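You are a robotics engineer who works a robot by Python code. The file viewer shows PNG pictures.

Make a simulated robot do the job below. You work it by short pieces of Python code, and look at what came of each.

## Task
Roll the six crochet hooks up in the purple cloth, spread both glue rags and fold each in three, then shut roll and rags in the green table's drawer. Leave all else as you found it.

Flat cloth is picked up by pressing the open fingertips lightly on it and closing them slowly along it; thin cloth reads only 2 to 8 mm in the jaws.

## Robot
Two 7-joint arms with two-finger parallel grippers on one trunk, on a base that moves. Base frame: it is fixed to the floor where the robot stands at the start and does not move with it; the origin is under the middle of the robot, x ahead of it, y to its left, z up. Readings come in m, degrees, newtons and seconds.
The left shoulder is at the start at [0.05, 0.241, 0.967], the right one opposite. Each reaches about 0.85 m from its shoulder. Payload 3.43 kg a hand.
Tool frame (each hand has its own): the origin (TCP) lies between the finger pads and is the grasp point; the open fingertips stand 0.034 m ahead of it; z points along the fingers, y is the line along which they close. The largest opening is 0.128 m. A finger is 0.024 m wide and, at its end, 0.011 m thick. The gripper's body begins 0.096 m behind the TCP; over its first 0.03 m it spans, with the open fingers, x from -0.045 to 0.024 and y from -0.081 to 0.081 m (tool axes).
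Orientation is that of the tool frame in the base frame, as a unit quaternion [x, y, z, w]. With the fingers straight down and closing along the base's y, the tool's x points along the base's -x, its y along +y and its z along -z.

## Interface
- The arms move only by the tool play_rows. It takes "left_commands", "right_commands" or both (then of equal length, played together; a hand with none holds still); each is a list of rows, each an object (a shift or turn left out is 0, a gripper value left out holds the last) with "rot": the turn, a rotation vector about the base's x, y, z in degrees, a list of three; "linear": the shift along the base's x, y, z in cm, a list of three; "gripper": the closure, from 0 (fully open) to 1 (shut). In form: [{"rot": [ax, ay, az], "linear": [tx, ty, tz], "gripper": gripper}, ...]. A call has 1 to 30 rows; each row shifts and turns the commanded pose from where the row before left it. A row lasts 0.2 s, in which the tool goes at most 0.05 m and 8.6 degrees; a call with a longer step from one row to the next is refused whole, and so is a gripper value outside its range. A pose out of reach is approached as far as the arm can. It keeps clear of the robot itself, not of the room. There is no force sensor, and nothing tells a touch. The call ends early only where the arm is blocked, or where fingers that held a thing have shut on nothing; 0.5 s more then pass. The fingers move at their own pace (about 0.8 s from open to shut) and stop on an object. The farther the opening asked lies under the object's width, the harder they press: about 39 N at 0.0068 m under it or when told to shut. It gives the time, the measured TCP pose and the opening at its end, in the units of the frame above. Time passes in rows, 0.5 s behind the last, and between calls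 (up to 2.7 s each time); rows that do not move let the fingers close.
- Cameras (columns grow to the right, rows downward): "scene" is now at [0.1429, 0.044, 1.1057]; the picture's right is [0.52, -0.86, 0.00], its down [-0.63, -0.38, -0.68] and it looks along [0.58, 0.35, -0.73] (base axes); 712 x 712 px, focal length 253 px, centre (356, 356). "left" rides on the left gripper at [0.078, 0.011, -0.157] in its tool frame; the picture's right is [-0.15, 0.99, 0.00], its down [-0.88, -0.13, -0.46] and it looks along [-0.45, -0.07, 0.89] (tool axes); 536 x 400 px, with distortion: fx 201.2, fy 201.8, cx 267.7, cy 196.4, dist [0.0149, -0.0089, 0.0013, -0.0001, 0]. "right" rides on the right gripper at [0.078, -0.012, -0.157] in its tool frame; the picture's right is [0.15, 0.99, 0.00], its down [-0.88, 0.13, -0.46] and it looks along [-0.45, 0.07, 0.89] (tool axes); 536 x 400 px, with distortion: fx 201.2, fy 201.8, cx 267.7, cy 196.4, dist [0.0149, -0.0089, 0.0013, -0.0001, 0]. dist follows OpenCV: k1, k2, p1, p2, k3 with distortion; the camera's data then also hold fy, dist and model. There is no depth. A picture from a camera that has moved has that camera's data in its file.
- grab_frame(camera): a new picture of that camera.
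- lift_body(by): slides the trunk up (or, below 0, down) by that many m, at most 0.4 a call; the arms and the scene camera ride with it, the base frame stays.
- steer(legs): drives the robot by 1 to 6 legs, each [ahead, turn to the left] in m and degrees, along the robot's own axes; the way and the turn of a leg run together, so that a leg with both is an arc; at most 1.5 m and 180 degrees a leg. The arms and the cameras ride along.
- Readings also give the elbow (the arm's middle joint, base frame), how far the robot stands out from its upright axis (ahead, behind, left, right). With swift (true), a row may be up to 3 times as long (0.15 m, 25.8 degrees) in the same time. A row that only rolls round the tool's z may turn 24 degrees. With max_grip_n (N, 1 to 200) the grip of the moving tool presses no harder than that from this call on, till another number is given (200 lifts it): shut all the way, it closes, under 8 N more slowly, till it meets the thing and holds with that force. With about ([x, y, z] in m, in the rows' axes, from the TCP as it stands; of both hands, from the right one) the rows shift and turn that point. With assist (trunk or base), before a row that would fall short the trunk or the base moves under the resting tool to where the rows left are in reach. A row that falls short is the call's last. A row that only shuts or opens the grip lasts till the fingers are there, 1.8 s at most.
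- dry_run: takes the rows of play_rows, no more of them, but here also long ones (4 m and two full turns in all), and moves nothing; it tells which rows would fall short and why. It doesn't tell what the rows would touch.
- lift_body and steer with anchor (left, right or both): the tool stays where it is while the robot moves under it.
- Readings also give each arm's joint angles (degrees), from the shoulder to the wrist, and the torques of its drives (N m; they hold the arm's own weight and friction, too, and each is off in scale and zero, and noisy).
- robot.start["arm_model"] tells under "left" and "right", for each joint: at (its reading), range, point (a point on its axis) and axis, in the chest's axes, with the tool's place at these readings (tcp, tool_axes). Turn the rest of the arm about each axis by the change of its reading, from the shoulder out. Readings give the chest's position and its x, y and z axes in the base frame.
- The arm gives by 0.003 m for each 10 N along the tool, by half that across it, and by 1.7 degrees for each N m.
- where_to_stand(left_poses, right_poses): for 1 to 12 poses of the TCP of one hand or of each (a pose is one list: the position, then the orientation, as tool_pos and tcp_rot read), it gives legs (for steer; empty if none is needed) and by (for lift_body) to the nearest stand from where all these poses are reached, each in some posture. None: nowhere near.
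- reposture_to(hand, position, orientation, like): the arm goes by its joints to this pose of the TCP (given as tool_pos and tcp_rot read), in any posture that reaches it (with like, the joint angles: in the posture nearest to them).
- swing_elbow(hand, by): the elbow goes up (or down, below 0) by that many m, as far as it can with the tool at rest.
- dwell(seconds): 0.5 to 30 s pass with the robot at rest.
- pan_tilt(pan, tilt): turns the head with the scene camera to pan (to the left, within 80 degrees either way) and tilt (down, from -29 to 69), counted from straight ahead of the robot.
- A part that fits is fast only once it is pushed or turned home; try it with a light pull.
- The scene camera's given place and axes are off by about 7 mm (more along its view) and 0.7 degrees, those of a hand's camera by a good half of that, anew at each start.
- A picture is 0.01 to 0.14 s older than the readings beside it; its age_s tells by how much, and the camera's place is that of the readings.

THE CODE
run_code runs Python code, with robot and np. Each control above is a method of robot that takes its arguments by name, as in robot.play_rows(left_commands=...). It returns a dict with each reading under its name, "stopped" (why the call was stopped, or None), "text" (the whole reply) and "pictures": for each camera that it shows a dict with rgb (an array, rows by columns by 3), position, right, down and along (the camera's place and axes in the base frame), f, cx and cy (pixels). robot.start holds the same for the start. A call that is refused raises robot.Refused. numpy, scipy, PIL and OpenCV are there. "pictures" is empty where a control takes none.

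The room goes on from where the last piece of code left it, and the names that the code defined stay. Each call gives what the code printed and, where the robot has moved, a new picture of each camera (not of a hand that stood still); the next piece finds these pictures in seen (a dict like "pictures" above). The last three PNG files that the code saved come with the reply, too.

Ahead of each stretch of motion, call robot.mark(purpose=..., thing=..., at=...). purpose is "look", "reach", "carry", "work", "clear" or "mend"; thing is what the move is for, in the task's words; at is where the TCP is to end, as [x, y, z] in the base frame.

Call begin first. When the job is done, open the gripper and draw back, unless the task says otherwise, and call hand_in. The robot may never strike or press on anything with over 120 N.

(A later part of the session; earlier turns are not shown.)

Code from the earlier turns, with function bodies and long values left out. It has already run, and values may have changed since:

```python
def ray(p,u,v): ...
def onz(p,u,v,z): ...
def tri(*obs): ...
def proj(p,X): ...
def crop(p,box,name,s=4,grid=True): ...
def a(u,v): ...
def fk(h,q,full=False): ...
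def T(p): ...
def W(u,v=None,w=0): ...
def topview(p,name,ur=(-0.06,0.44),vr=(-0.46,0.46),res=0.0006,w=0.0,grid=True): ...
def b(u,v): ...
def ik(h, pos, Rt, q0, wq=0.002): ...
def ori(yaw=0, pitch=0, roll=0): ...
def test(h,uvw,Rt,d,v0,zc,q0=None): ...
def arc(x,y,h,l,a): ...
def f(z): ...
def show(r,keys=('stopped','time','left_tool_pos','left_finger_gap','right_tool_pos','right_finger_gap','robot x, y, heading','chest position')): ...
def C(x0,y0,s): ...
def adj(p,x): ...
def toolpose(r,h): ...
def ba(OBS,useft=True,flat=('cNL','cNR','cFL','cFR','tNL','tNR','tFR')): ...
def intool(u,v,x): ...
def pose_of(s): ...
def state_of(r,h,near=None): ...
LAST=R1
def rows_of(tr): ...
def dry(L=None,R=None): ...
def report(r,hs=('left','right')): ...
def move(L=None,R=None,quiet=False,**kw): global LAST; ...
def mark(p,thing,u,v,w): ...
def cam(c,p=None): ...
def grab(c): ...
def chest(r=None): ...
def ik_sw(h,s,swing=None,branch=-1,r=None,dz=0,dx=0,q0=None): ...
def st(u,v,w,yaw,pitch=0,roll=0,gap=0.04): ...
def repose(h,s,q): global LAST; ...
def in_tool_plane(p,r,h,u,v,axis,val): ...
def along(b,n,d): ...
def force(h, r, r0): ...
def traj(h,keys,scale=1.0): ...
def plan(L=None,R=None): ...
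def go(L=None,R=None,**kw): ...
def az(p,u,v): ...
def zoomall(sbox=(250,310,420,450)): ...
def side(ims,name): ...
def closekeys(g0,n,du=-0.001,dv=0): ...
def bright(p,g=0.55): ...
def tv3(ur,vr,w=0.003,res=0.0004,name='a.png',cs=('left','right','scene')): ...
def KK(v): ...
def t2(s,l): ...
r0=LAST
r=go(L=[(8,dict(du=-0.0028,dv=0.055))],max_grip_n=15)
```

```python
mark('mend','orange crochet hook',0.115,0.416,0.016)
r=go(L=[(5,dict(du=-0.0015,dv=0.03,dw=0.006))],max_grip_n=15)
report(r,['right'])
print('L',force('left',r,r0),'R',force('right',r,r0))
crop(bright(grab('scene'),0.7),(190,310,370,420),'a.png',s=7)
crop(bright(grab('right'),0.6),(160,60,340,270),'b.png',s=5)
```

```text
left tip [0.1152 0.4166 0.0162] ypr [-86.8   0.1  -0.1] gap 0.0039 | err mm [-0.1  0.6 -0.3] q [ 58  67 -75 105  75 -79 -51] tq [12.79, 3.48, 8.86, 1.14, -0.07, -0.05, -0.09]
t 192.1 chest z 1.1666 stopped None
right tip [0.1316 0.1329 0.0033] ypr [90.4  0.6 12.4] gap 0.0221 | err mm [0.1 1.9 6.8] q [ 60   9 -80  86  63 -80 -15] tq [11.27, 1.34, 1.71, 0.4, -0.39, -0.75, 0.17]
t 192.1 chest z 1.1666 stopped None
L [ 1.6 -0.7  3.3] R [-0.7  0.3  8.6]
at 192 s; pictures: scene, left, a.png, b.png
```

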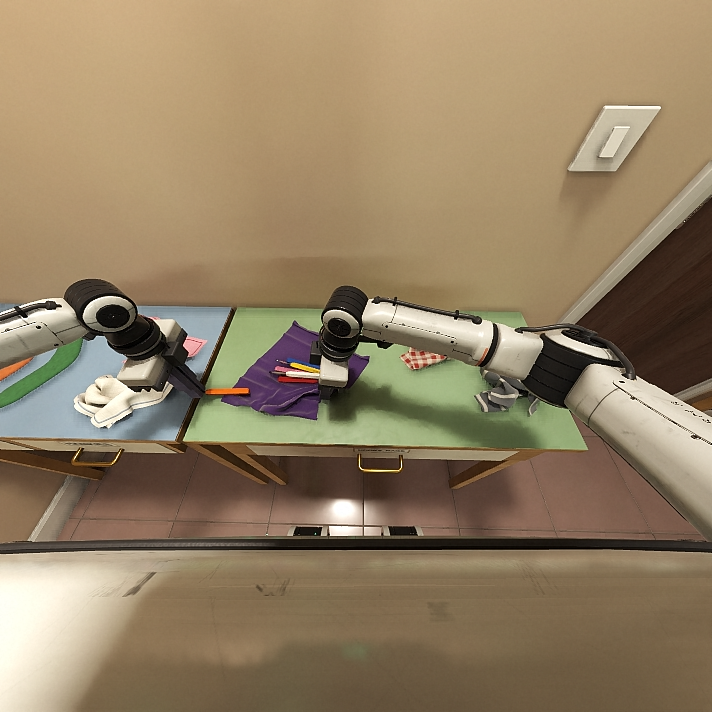

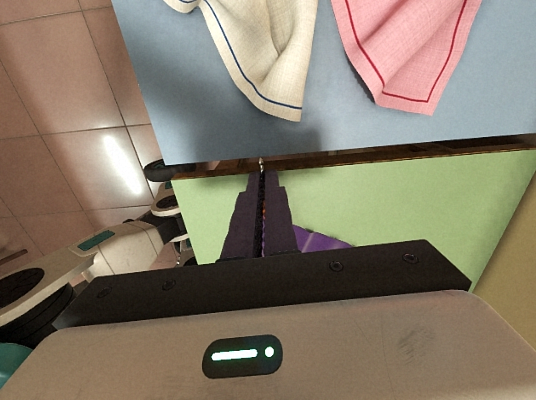

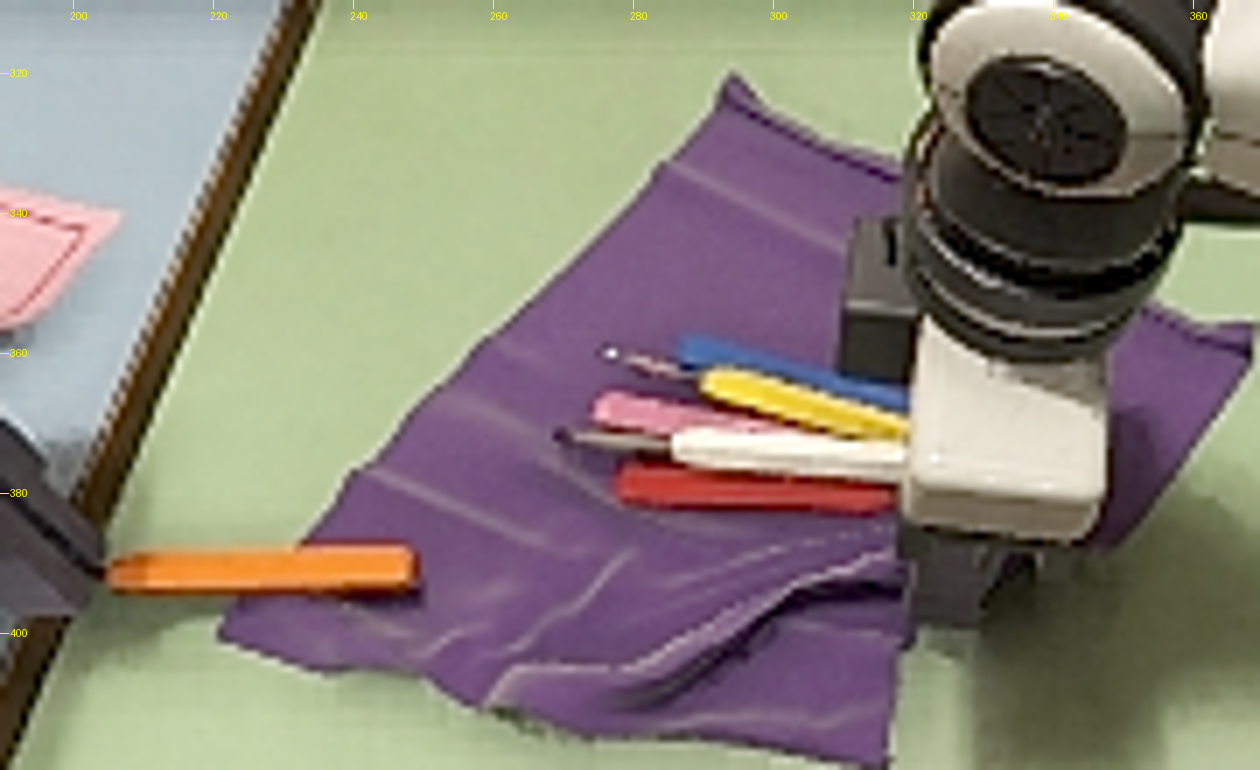

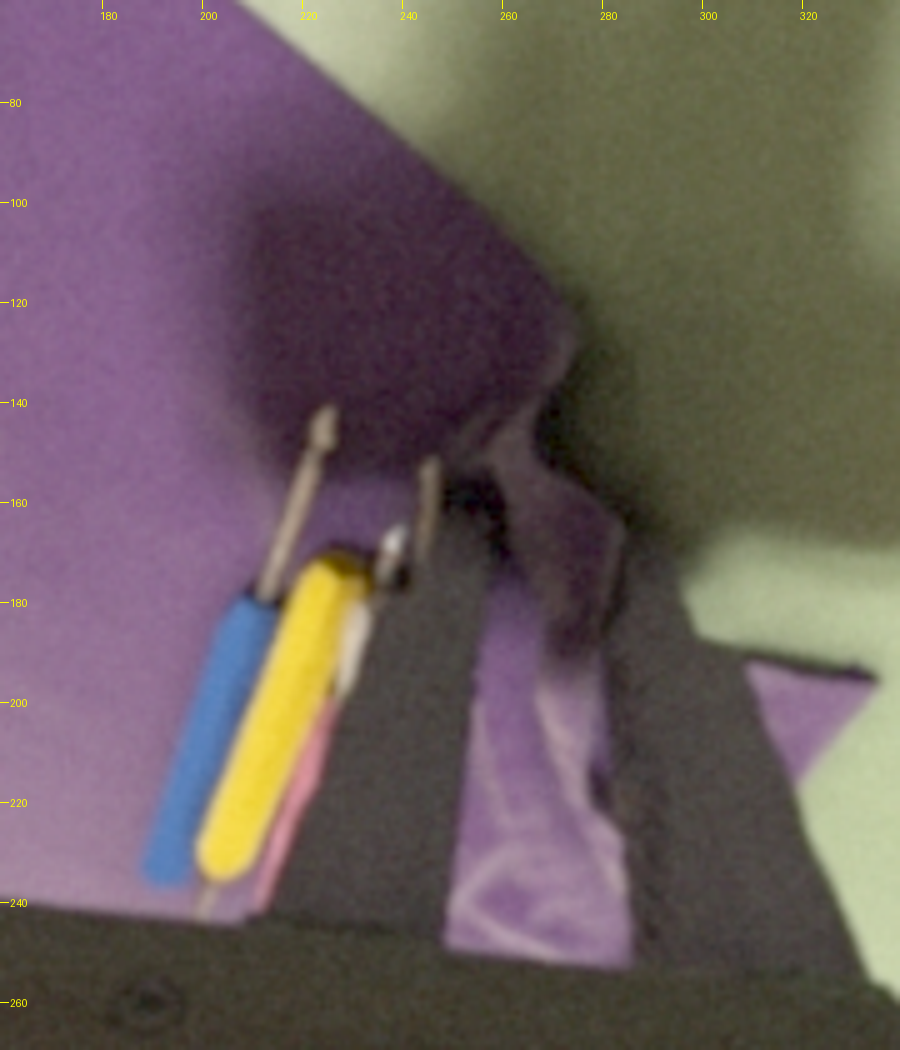

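```python
mark('clear','purple cloth',0.10,0.04,0.09)
r=go(R=[(2,dict(w=0.03)),(4,dict(u=0.10,v=0.04,w=0.09,roll=12))],L=[(2,dict(w=0.04)),(4,dict(u=0.14,v=0.385,w=0.07,yaw=-95))],max_grip_n=15)
tv3((0.0,0.42),(-0.08,0.44),w=0.003,res=0.0005,cs=('right','scene'))
crop(bright(grab('scene'),0.7),(200,305,400,440),'b.png',s=6)
```

```text
left tip [0.1402 0.3855 0.0694] ypr [-94.9  -0.   -0.2] gap 0.0039 | err mm [ 0.2  0.5 -0.6] q [ 64  62 -72 105  78 -88 -55] tq [14.5, 2.74, 9.0, 1.39, -0.12, 0.09, -0.08]
right tip [0.0995 0.0389 0.0907] ypr [90.2  0.3 12.1] gap 0.0221 | err mm [-0.5 -1.1  0.7] q [ 65  27 -74 111  72 -90 -10] tq [15.41, -0.63, 4.7, 2.04, 0.01, 0.19, 0.03]
t 193.8 chest z 1.1668 stopped None
at 194 s; pictures: scene, right, left, a.png, b.png
```

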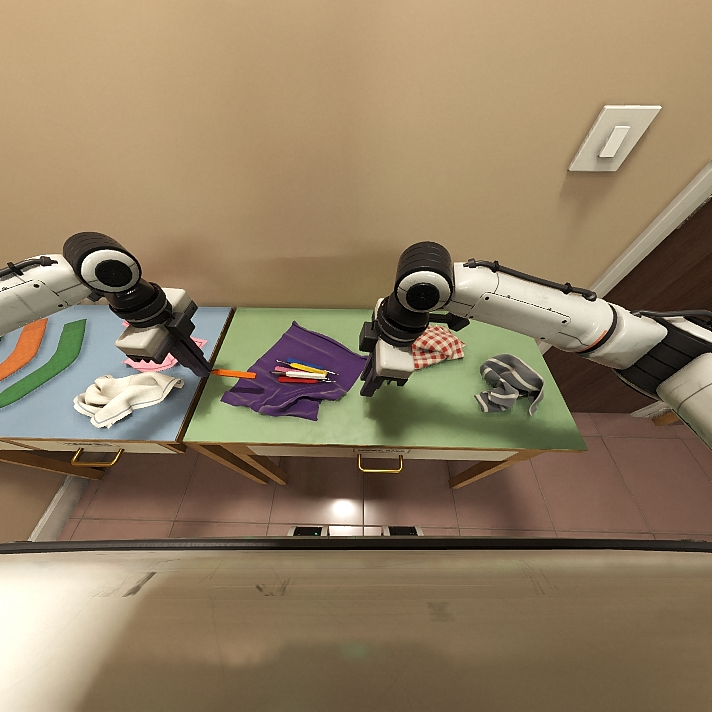

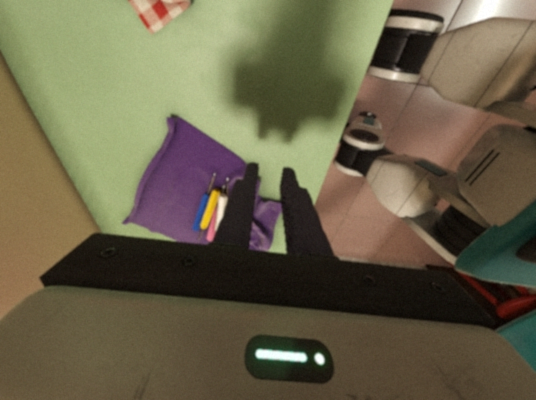

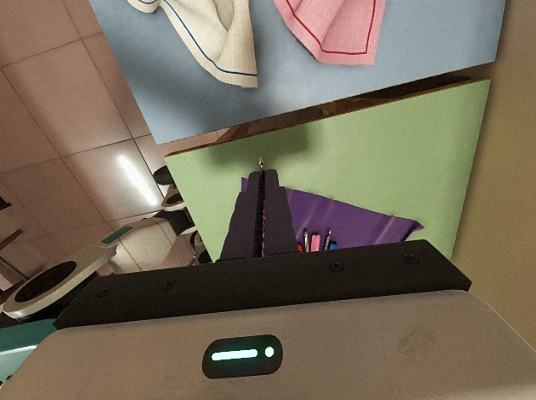

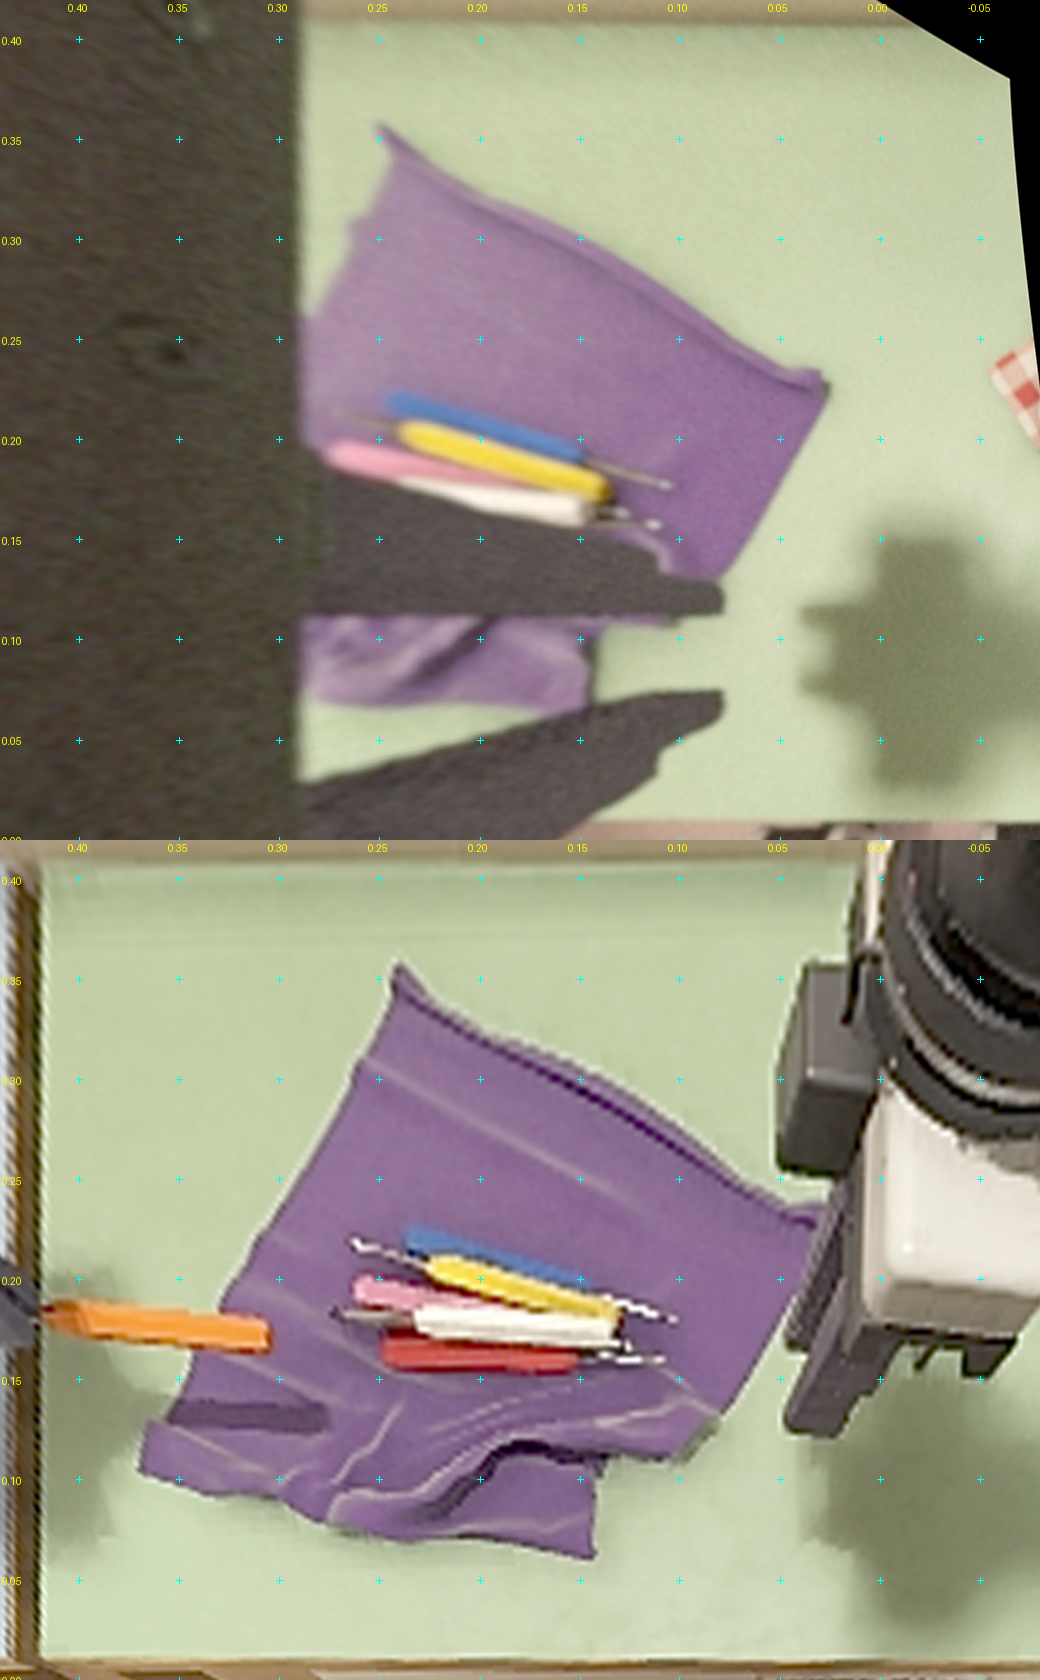

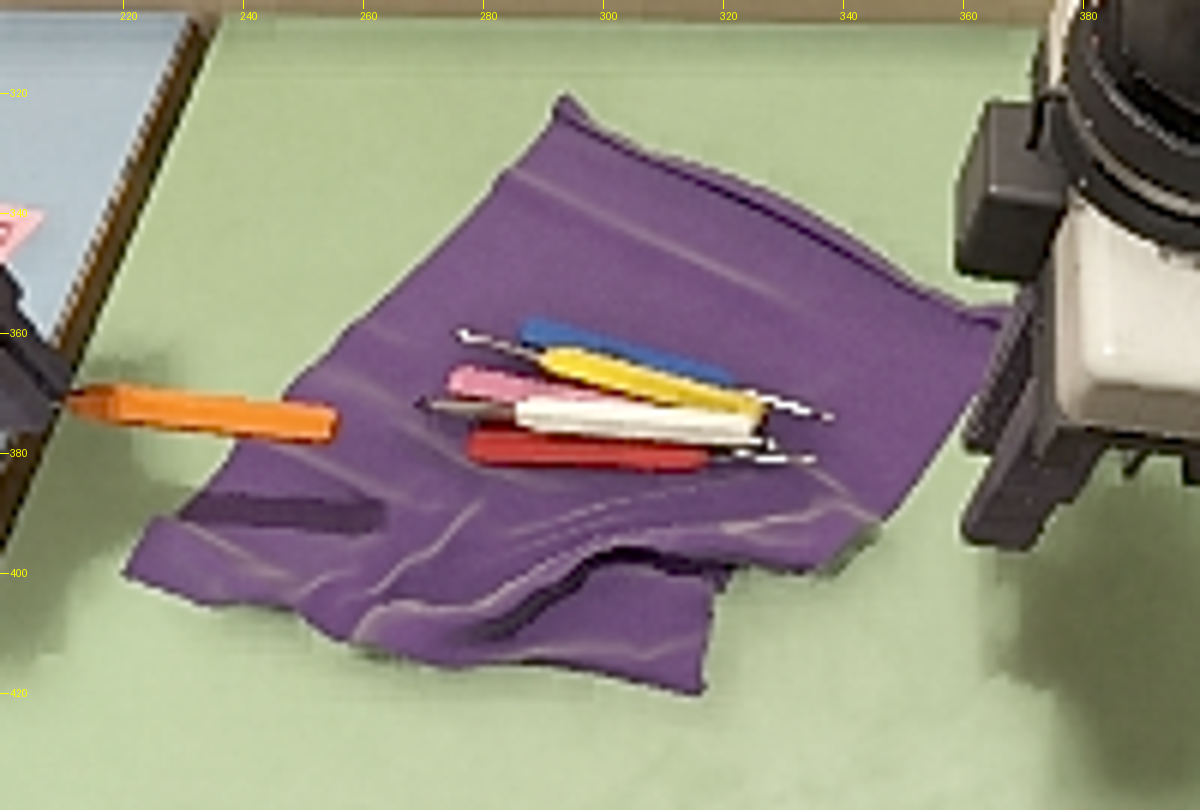

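```python
ps=cam('scene',grab('scene'));pr=cam('right',grab('right'));pl=cam('left',grab('left'))
crop(bright(ps,0.8),(200,345,350,400),'a.png',s=9)
crop(bright(pr,0.7),(170,150,290,260),'b.png',s=9)
crop(bright(pl,0.7),(220,140,440,270),'c.png',s=5)
```

```text
at 194 s; pictures: a.png, b.png, c.png
```

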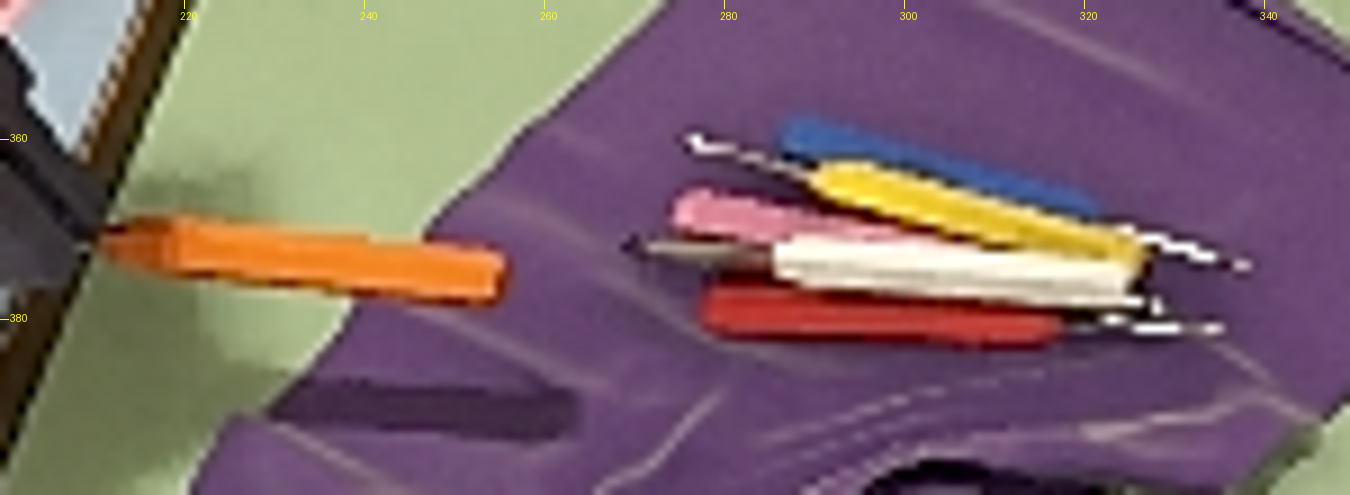

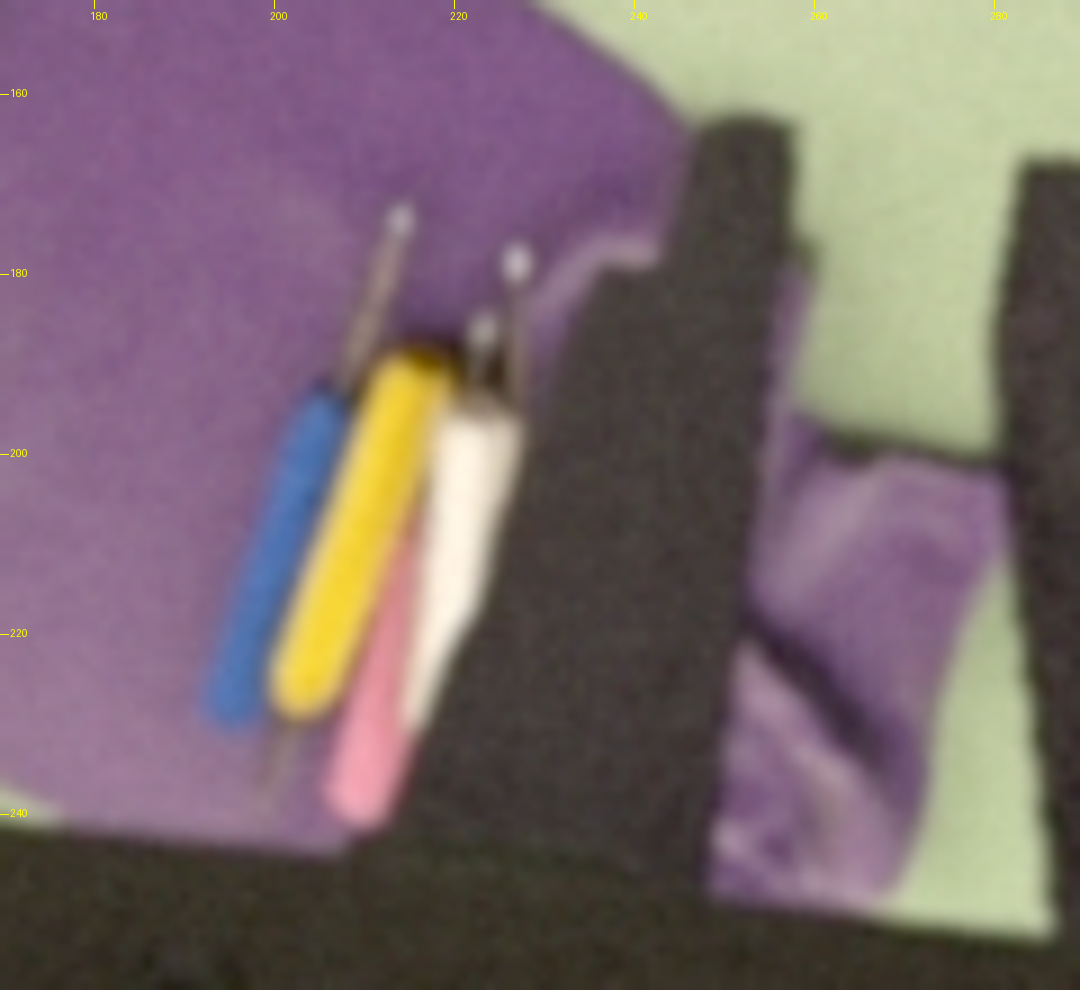

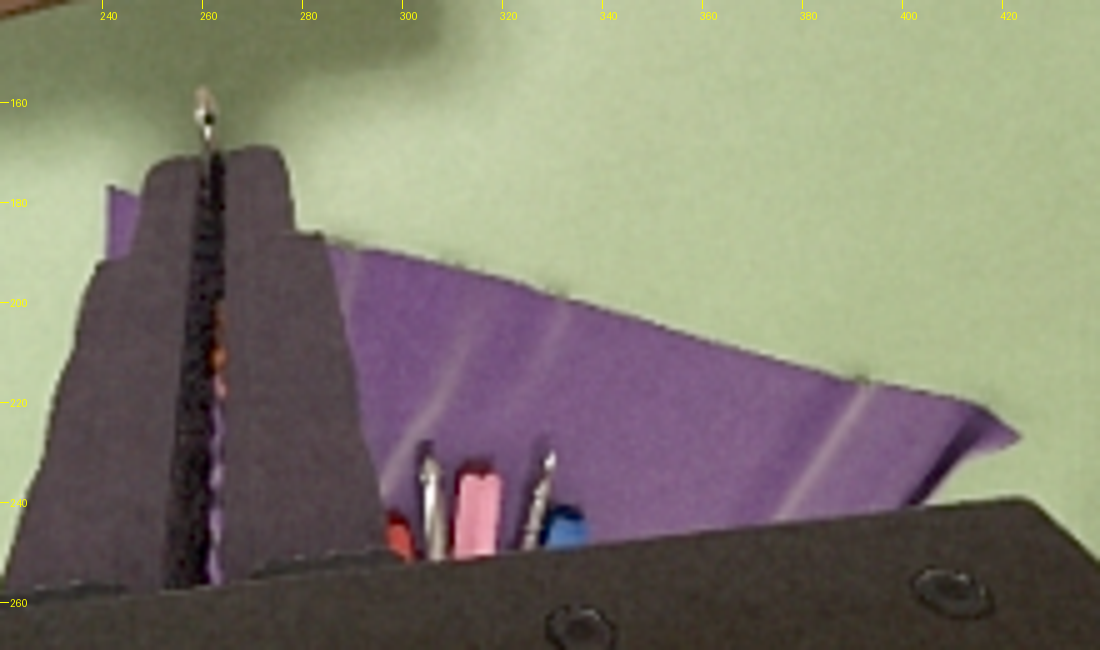

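```python
cs=C(200,345,9);cr=C(170,150,9);cl=C(220,140,5)
def tt(n,*o):
    x,e=tri(*o);print(n,T(x).round(4),e);return T(x)
tt('white tip',(ps,*cs(632,245)),(pl,*cl(428,452)))
tt('yellow tip',(ps,*cs(692,141)),(pl,*cl(551,455)))
tt('pink butt',(ps,*cs(674,210)),(pl,*cl(478,472)))
tt('blue butt',(ps,*cs(782,133)),(pl,*cl(570,515)))
tt('yellow butt',(ps,*cs(1143,252)),(pr,*cr(420,362)))
tt('white butt',(ps,*cs(1130,288)),(pr,*cr(480,415)))
tt('blue tip',(ps,*cs(1245,266)),(pr,*cr(402,215)))
tt('red tip',(ps,*cs(1218,329)),(pr,*cr(516,260)))
tt('pink tip',(ps,*cs(1160,305)),(pr,*cr(484,325)))
print('red butt',T(onz(ps,*cs(703,312),0.757)))
print('orange butt',in_tool_plane(ps,LAST,'left',*cs(507,280),1,0),'cone',in_tool_plane(ps,LAST,'left',*cs(170,244),1,0))
c2=C(200,305,6)
tt('FL',(ps,*c2(566,95)),(pl,*cl(1018,437)))
for n,x in dict(NL=(124,573),NR=(705,692),kink=(882,522),pleat=(725,585)).items(): print(n,T(onz(ps,*c2(*x),0.752)).round(3))
```

```text
white tip [0.1765 0.2689 0.0129] [0.0011, 0.0011]
yellow tip [0.212  0.2593 0.0126] [0.0001, 0.0001]
pink butt [0.189  0.2593 0.0135] [0.0003, 0.0003]
blue butt [0.2155 0.2346 0.0125] [0.0, 0.0]
yellow butt [0.1738 0.1286 0.0167] [0.0021, 0.0021]
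white butt [0.1603 0.1309 0.0239] [0.0002, 0.0002]
blue tip [0.1762 0.1023 0.0094] [0.0004, 0.0004]
red tip [0.1571 0.1086 0.0088] [0.0001, 0.0001]
pink tip [0.1634 0.1242 0.0085] [0.001, 0.001]
red butt [0.1606262  0.24751395 0.007     ]
orange butt [-0.1141  0.      0.0301] cone [-0.0323  0.      0.0276]
FL [0.3472 0.2359 0.0155] [0.0006, 0.0006]
NL [0.106 0.371 0.002]
NR [0.062 0.142 0.002]
kink [0.133 0.08  0.002]
pleat [0.105 0.139 0.002]
at 194 s; pictures: none, as the robot has not moved
```

```python
mark('carry','orange crochet hook',0.191,0.248,0.027)
r0=LAST
r=go(L=[(4,dict(u=0.188,v=0.262,w=0.06,yaw=-101)),(4,dict(u=0.191,v=0.248,w=0.027))],max_grip_n=15)
print(force('left',r,r0))
crop(bright(grab('scene'),0.8),(230,335,360,410),'a.png',s=9)
crop(bright(grab('right'),0.7),(170,150,290,260),'b.png',s=8)
crop(bright(grab('left'),0.7),(190,110,370,270),'c.png',s=5)
```

```text
left tip [0.1916 0.2484 0.0266] ypr [-100.9    0.3   -0.1] gap 0.0039 | err mm [ 0.6  0.4 -0.4] q [ 65  37 -77  92  70 -88 -50] tq [18.4, 0.12, 8.71, 2.04, -0.14, 0.04, -0.09]
t 195.8 chest z 1.1666 stopped None
[-0.8  2.6 -4.6]
at 196 s; pictures: scene, left, a.png, b.png, c.png
```

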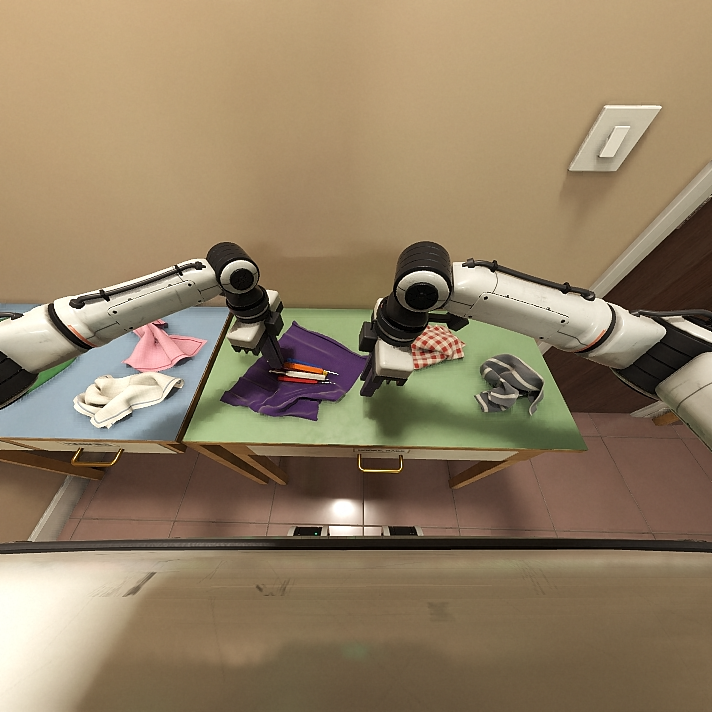

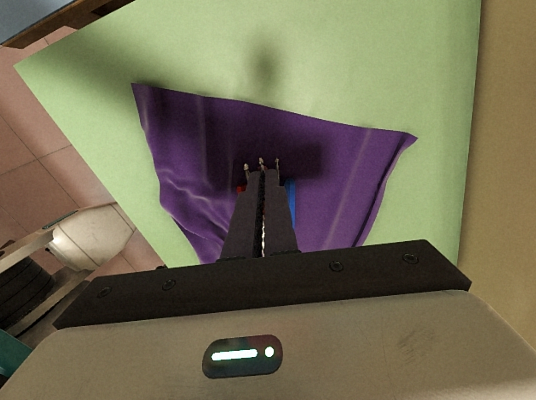

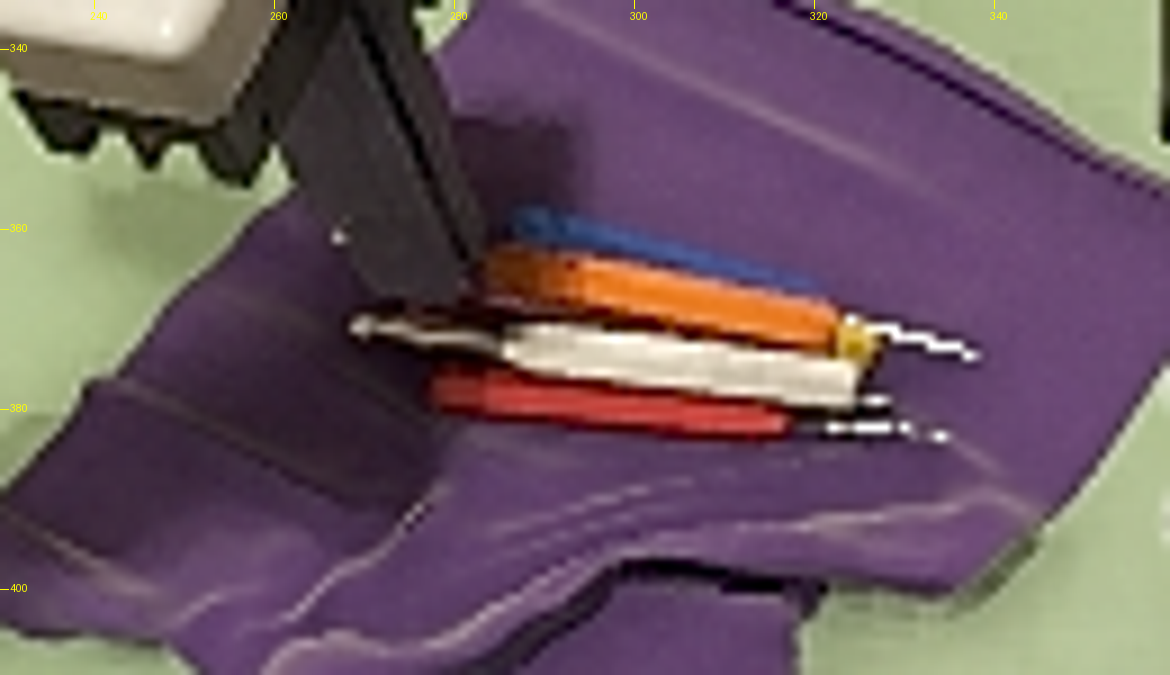

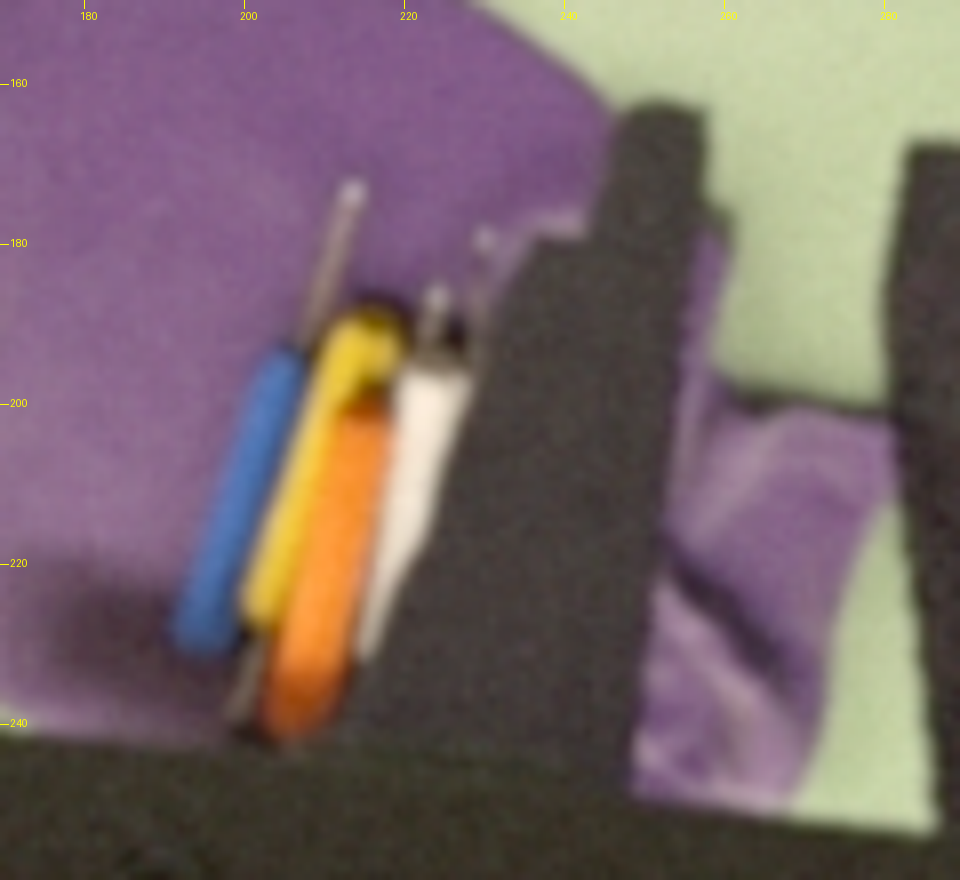

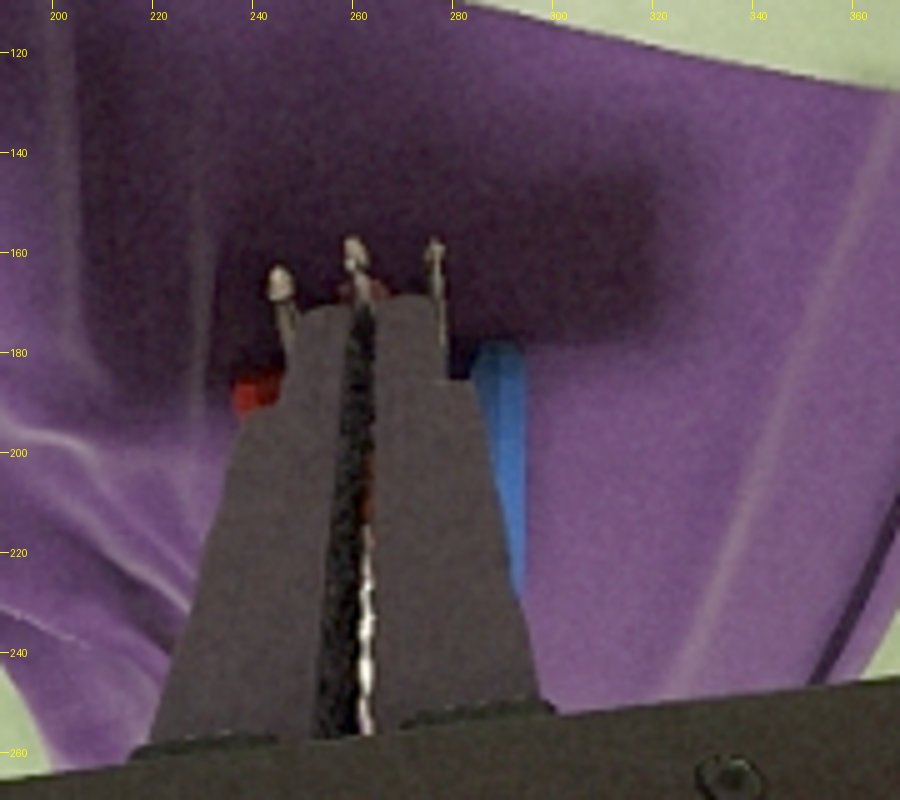

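```python
mark('clear','orange crochet hook',0.191,0.248,0.055)
r=go(L=[(1,dict(gap=0.014))],max_grip_n=15)
mark('mend','purple cloth',0.294,0.236,0.012)
r=go(L=[(2,dict(w=0.055)),(4,dict(u=0.288,v=0.237,w=0.04,yaw=-119)),(2,dict(u=0.294,v=0.2355,w=0.012))],
     R=[(2,dict()),(4,dict(u=0.081,v=0.155,w=0.04,yaw=85,roll=0,gap=0.012)),(2,dict(v=0.16,w=0.012))],max_grip_n=15)
crop(bright(grab('scene'),0.8),(200,305,400,440),'a.png',s=6)
crop(bright(grab('right'),0.7),(100,60,400,270),'b.png',s=4)
crop(bright(grab('left'),0.7),(100,60,400,270),'c.png',s=4)
```

```text
left tip [0.1915 0.2483 0.0266] ypr [-100.9   -0.2   -0.1] gap 0.0140 | err mm [ 0.5  0.3 -0.4] q [ 66  37 -77  91  71 -88 -50] tq [19.34, 0.77, 8.7, 2.17, -0.17, -0.01, -0.03]
t 196.6 chest z 1.1666 stopped None
left tip [0.2948 0.2359 0.0117] ypr [-118.9   -0.    -0.3] gap 0.0140 | err mm [ 0.8  0.4 -0.3] q [ 71  20 -78  55  72 -84 -86] tq [22.65, -0.11, 7.09, 2.01, -0.17, 0.0, -0.02]
right tip [0.0809 0.1594 0.0119] ypr [85.1  0.3 -0.1] gap 0.0112 | err mm [-0.1 -0.6 -0.1] q [ 64  -5 -86  81  63 -92   1] tq [15.05, -3.23, 4.7, 3.08, -0.09, 0.1, 0.13]
t 198.8 chest z 1.1662 stopped None
at 199 s; pictures: scene, right, left, a.png, b.png, c.png
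```

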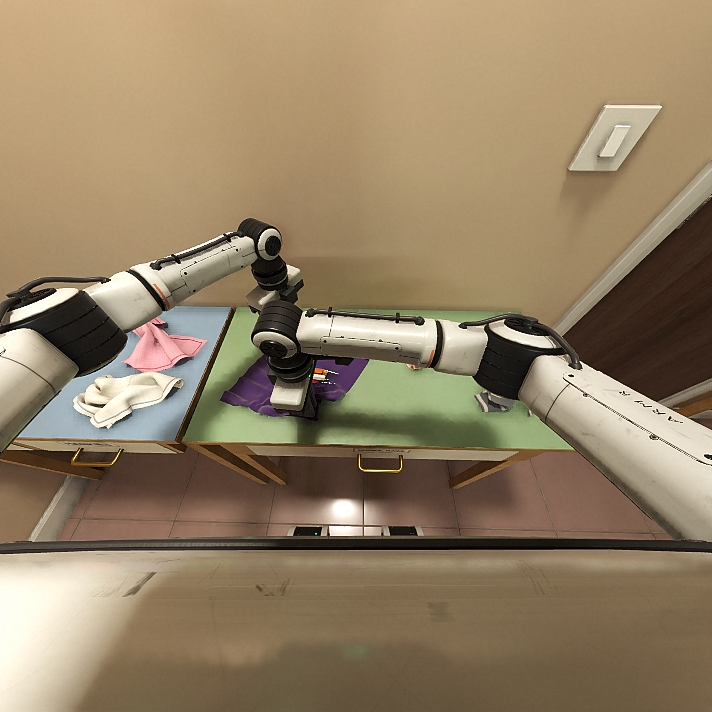

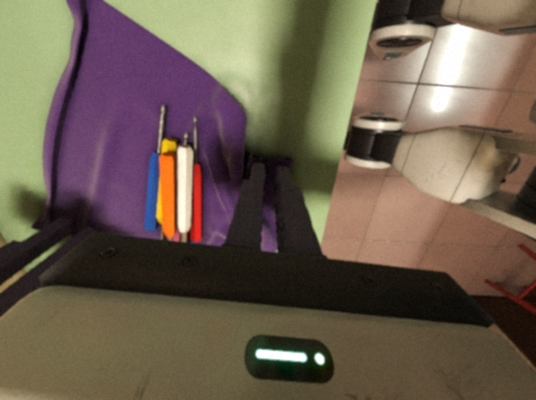

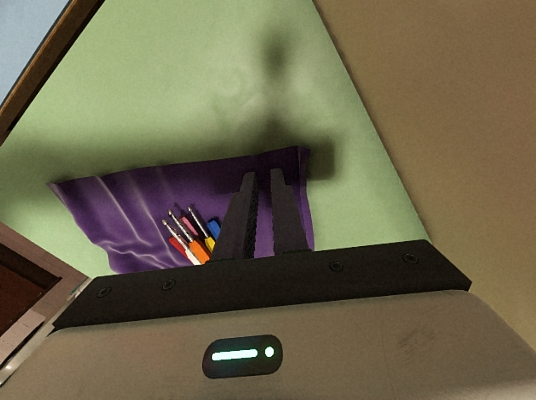

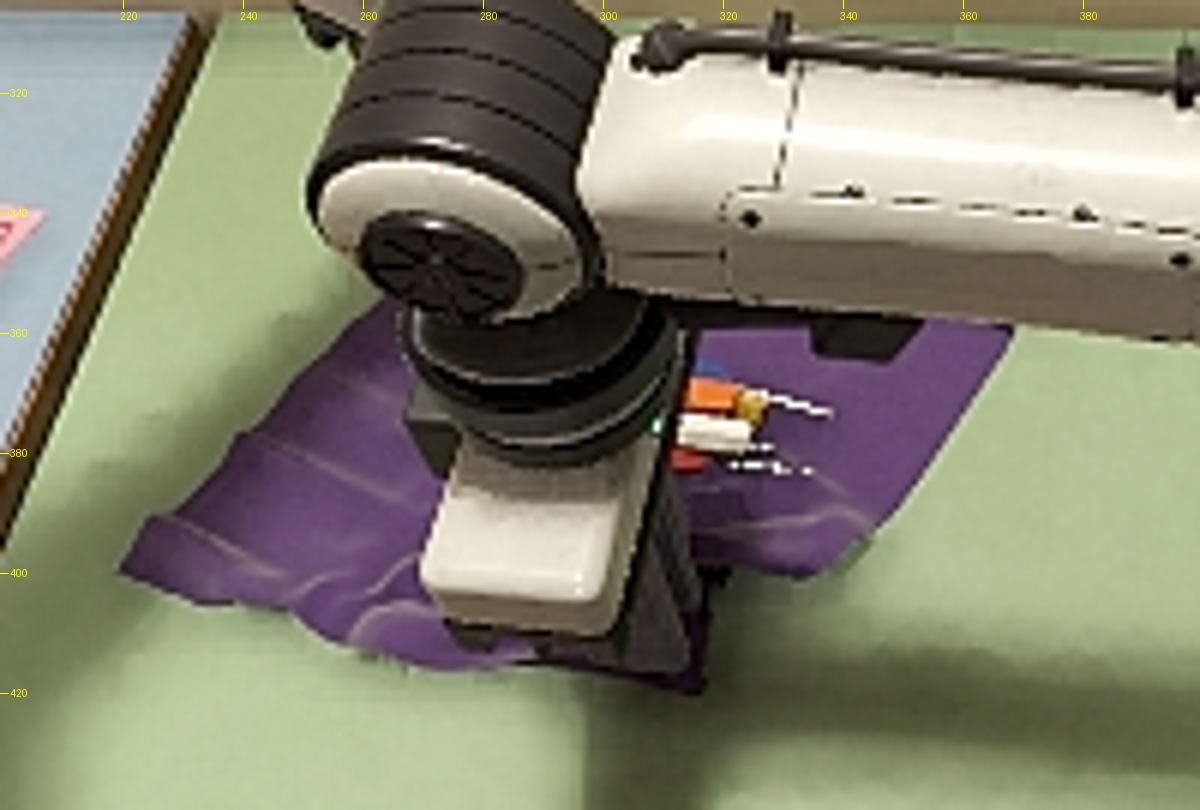

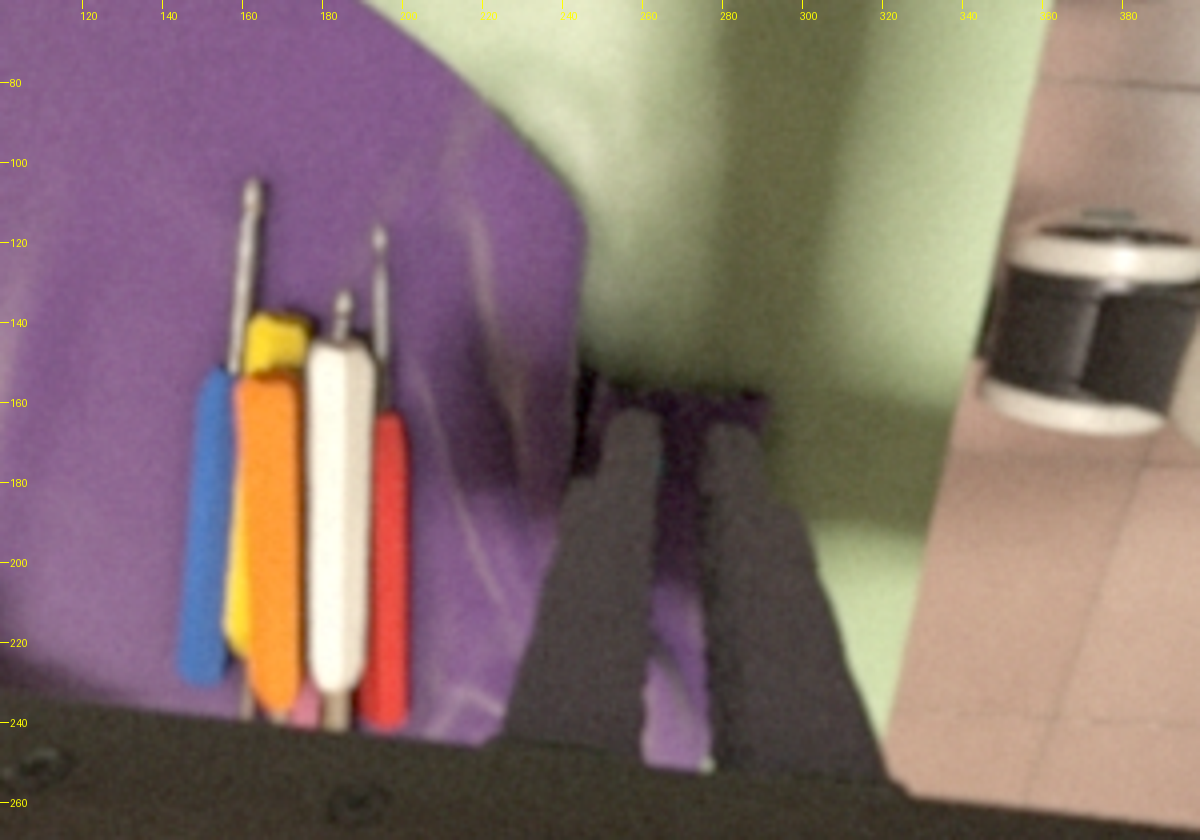

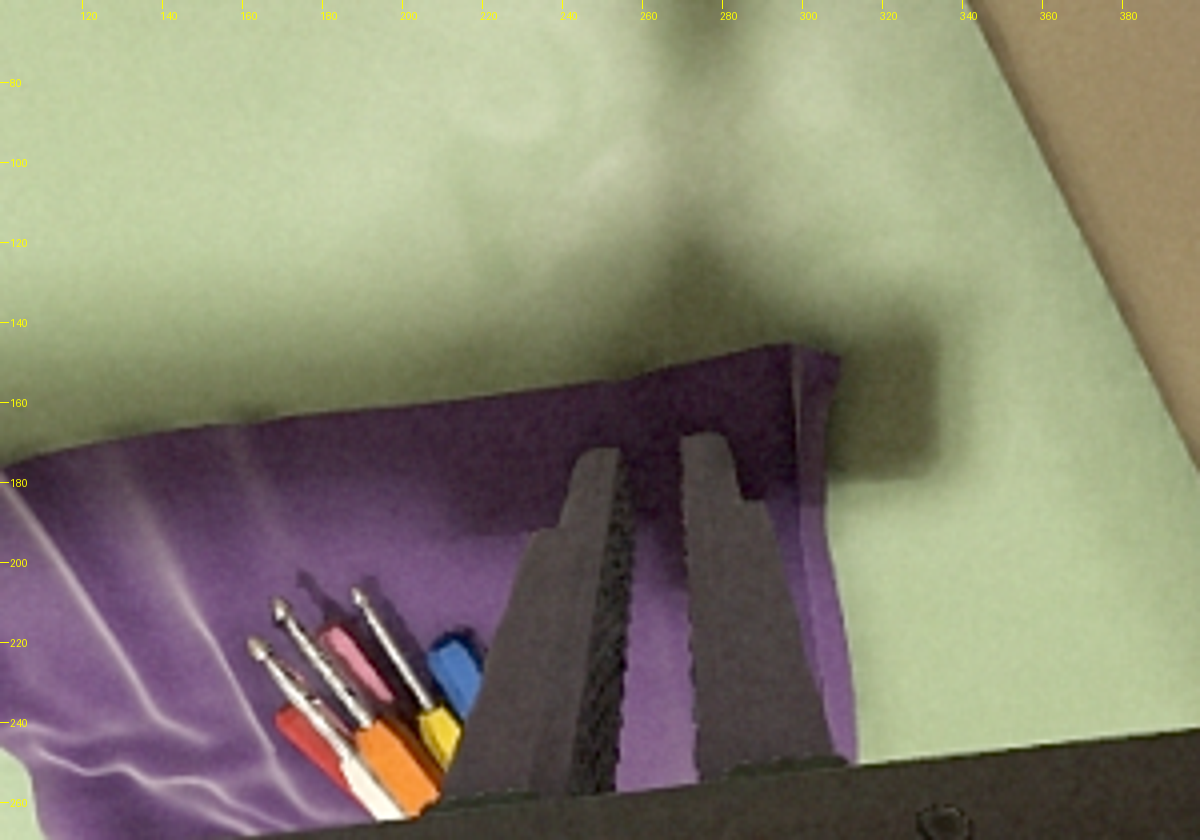

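```python
mark('mend','purple cloth',0.045,0.105,-0.001)
r0=LAST
r=go(L=[(2,dict(w=-0.001)),(1,dict()),(7,dict(u=0.305,v=0.247,yaw=-108))],
     R=[(2,dict(w=-0.001)),(1,dict()),(7,dict(u=0.045,v=0.105,yaw=85))],max_grip_n=15)
print(force('left',r,r0),force('right',r,r0))
crop(bright(grab('scene'),0.8),(200,305,400,440),'a.png',s=6)
crop(bright(grab('right'),0.7),(30,0,400,270),'b.png',s=3)
crop(bright(grab('left'),0.7),(30,60,400,290),'c.png',s=3)
```

```text
left tip [0.305  0.2459 0.0014] ypr [-108.    -0.1   -0.2] gap 0.0140 | err mm [ 0.  -1.1  2.4] q [ 70  18 -77  49  71 -82 -79] tq [20.21, 0.36, 4.65, 0.67, -0.69, 0.3, -0.01]
right tip [0.0451 0.1052 0.0018] ypr [85.1  0.4  0.1] gap 0.0112 | err mm [0.1 0.2 2.8] q [ 61   6 -88  98  61 -92   7] tq [11.92, -2.6, 3.54, 2.85, 0.09, -0.11, 0.13]
t 201.3 chest z 1.1673 stopped None
[-2.2 -1.   6.9] [1.9 0.  5.7]
at 201 s; pictures: scene, right, left, a.png, b.png, c.png
```

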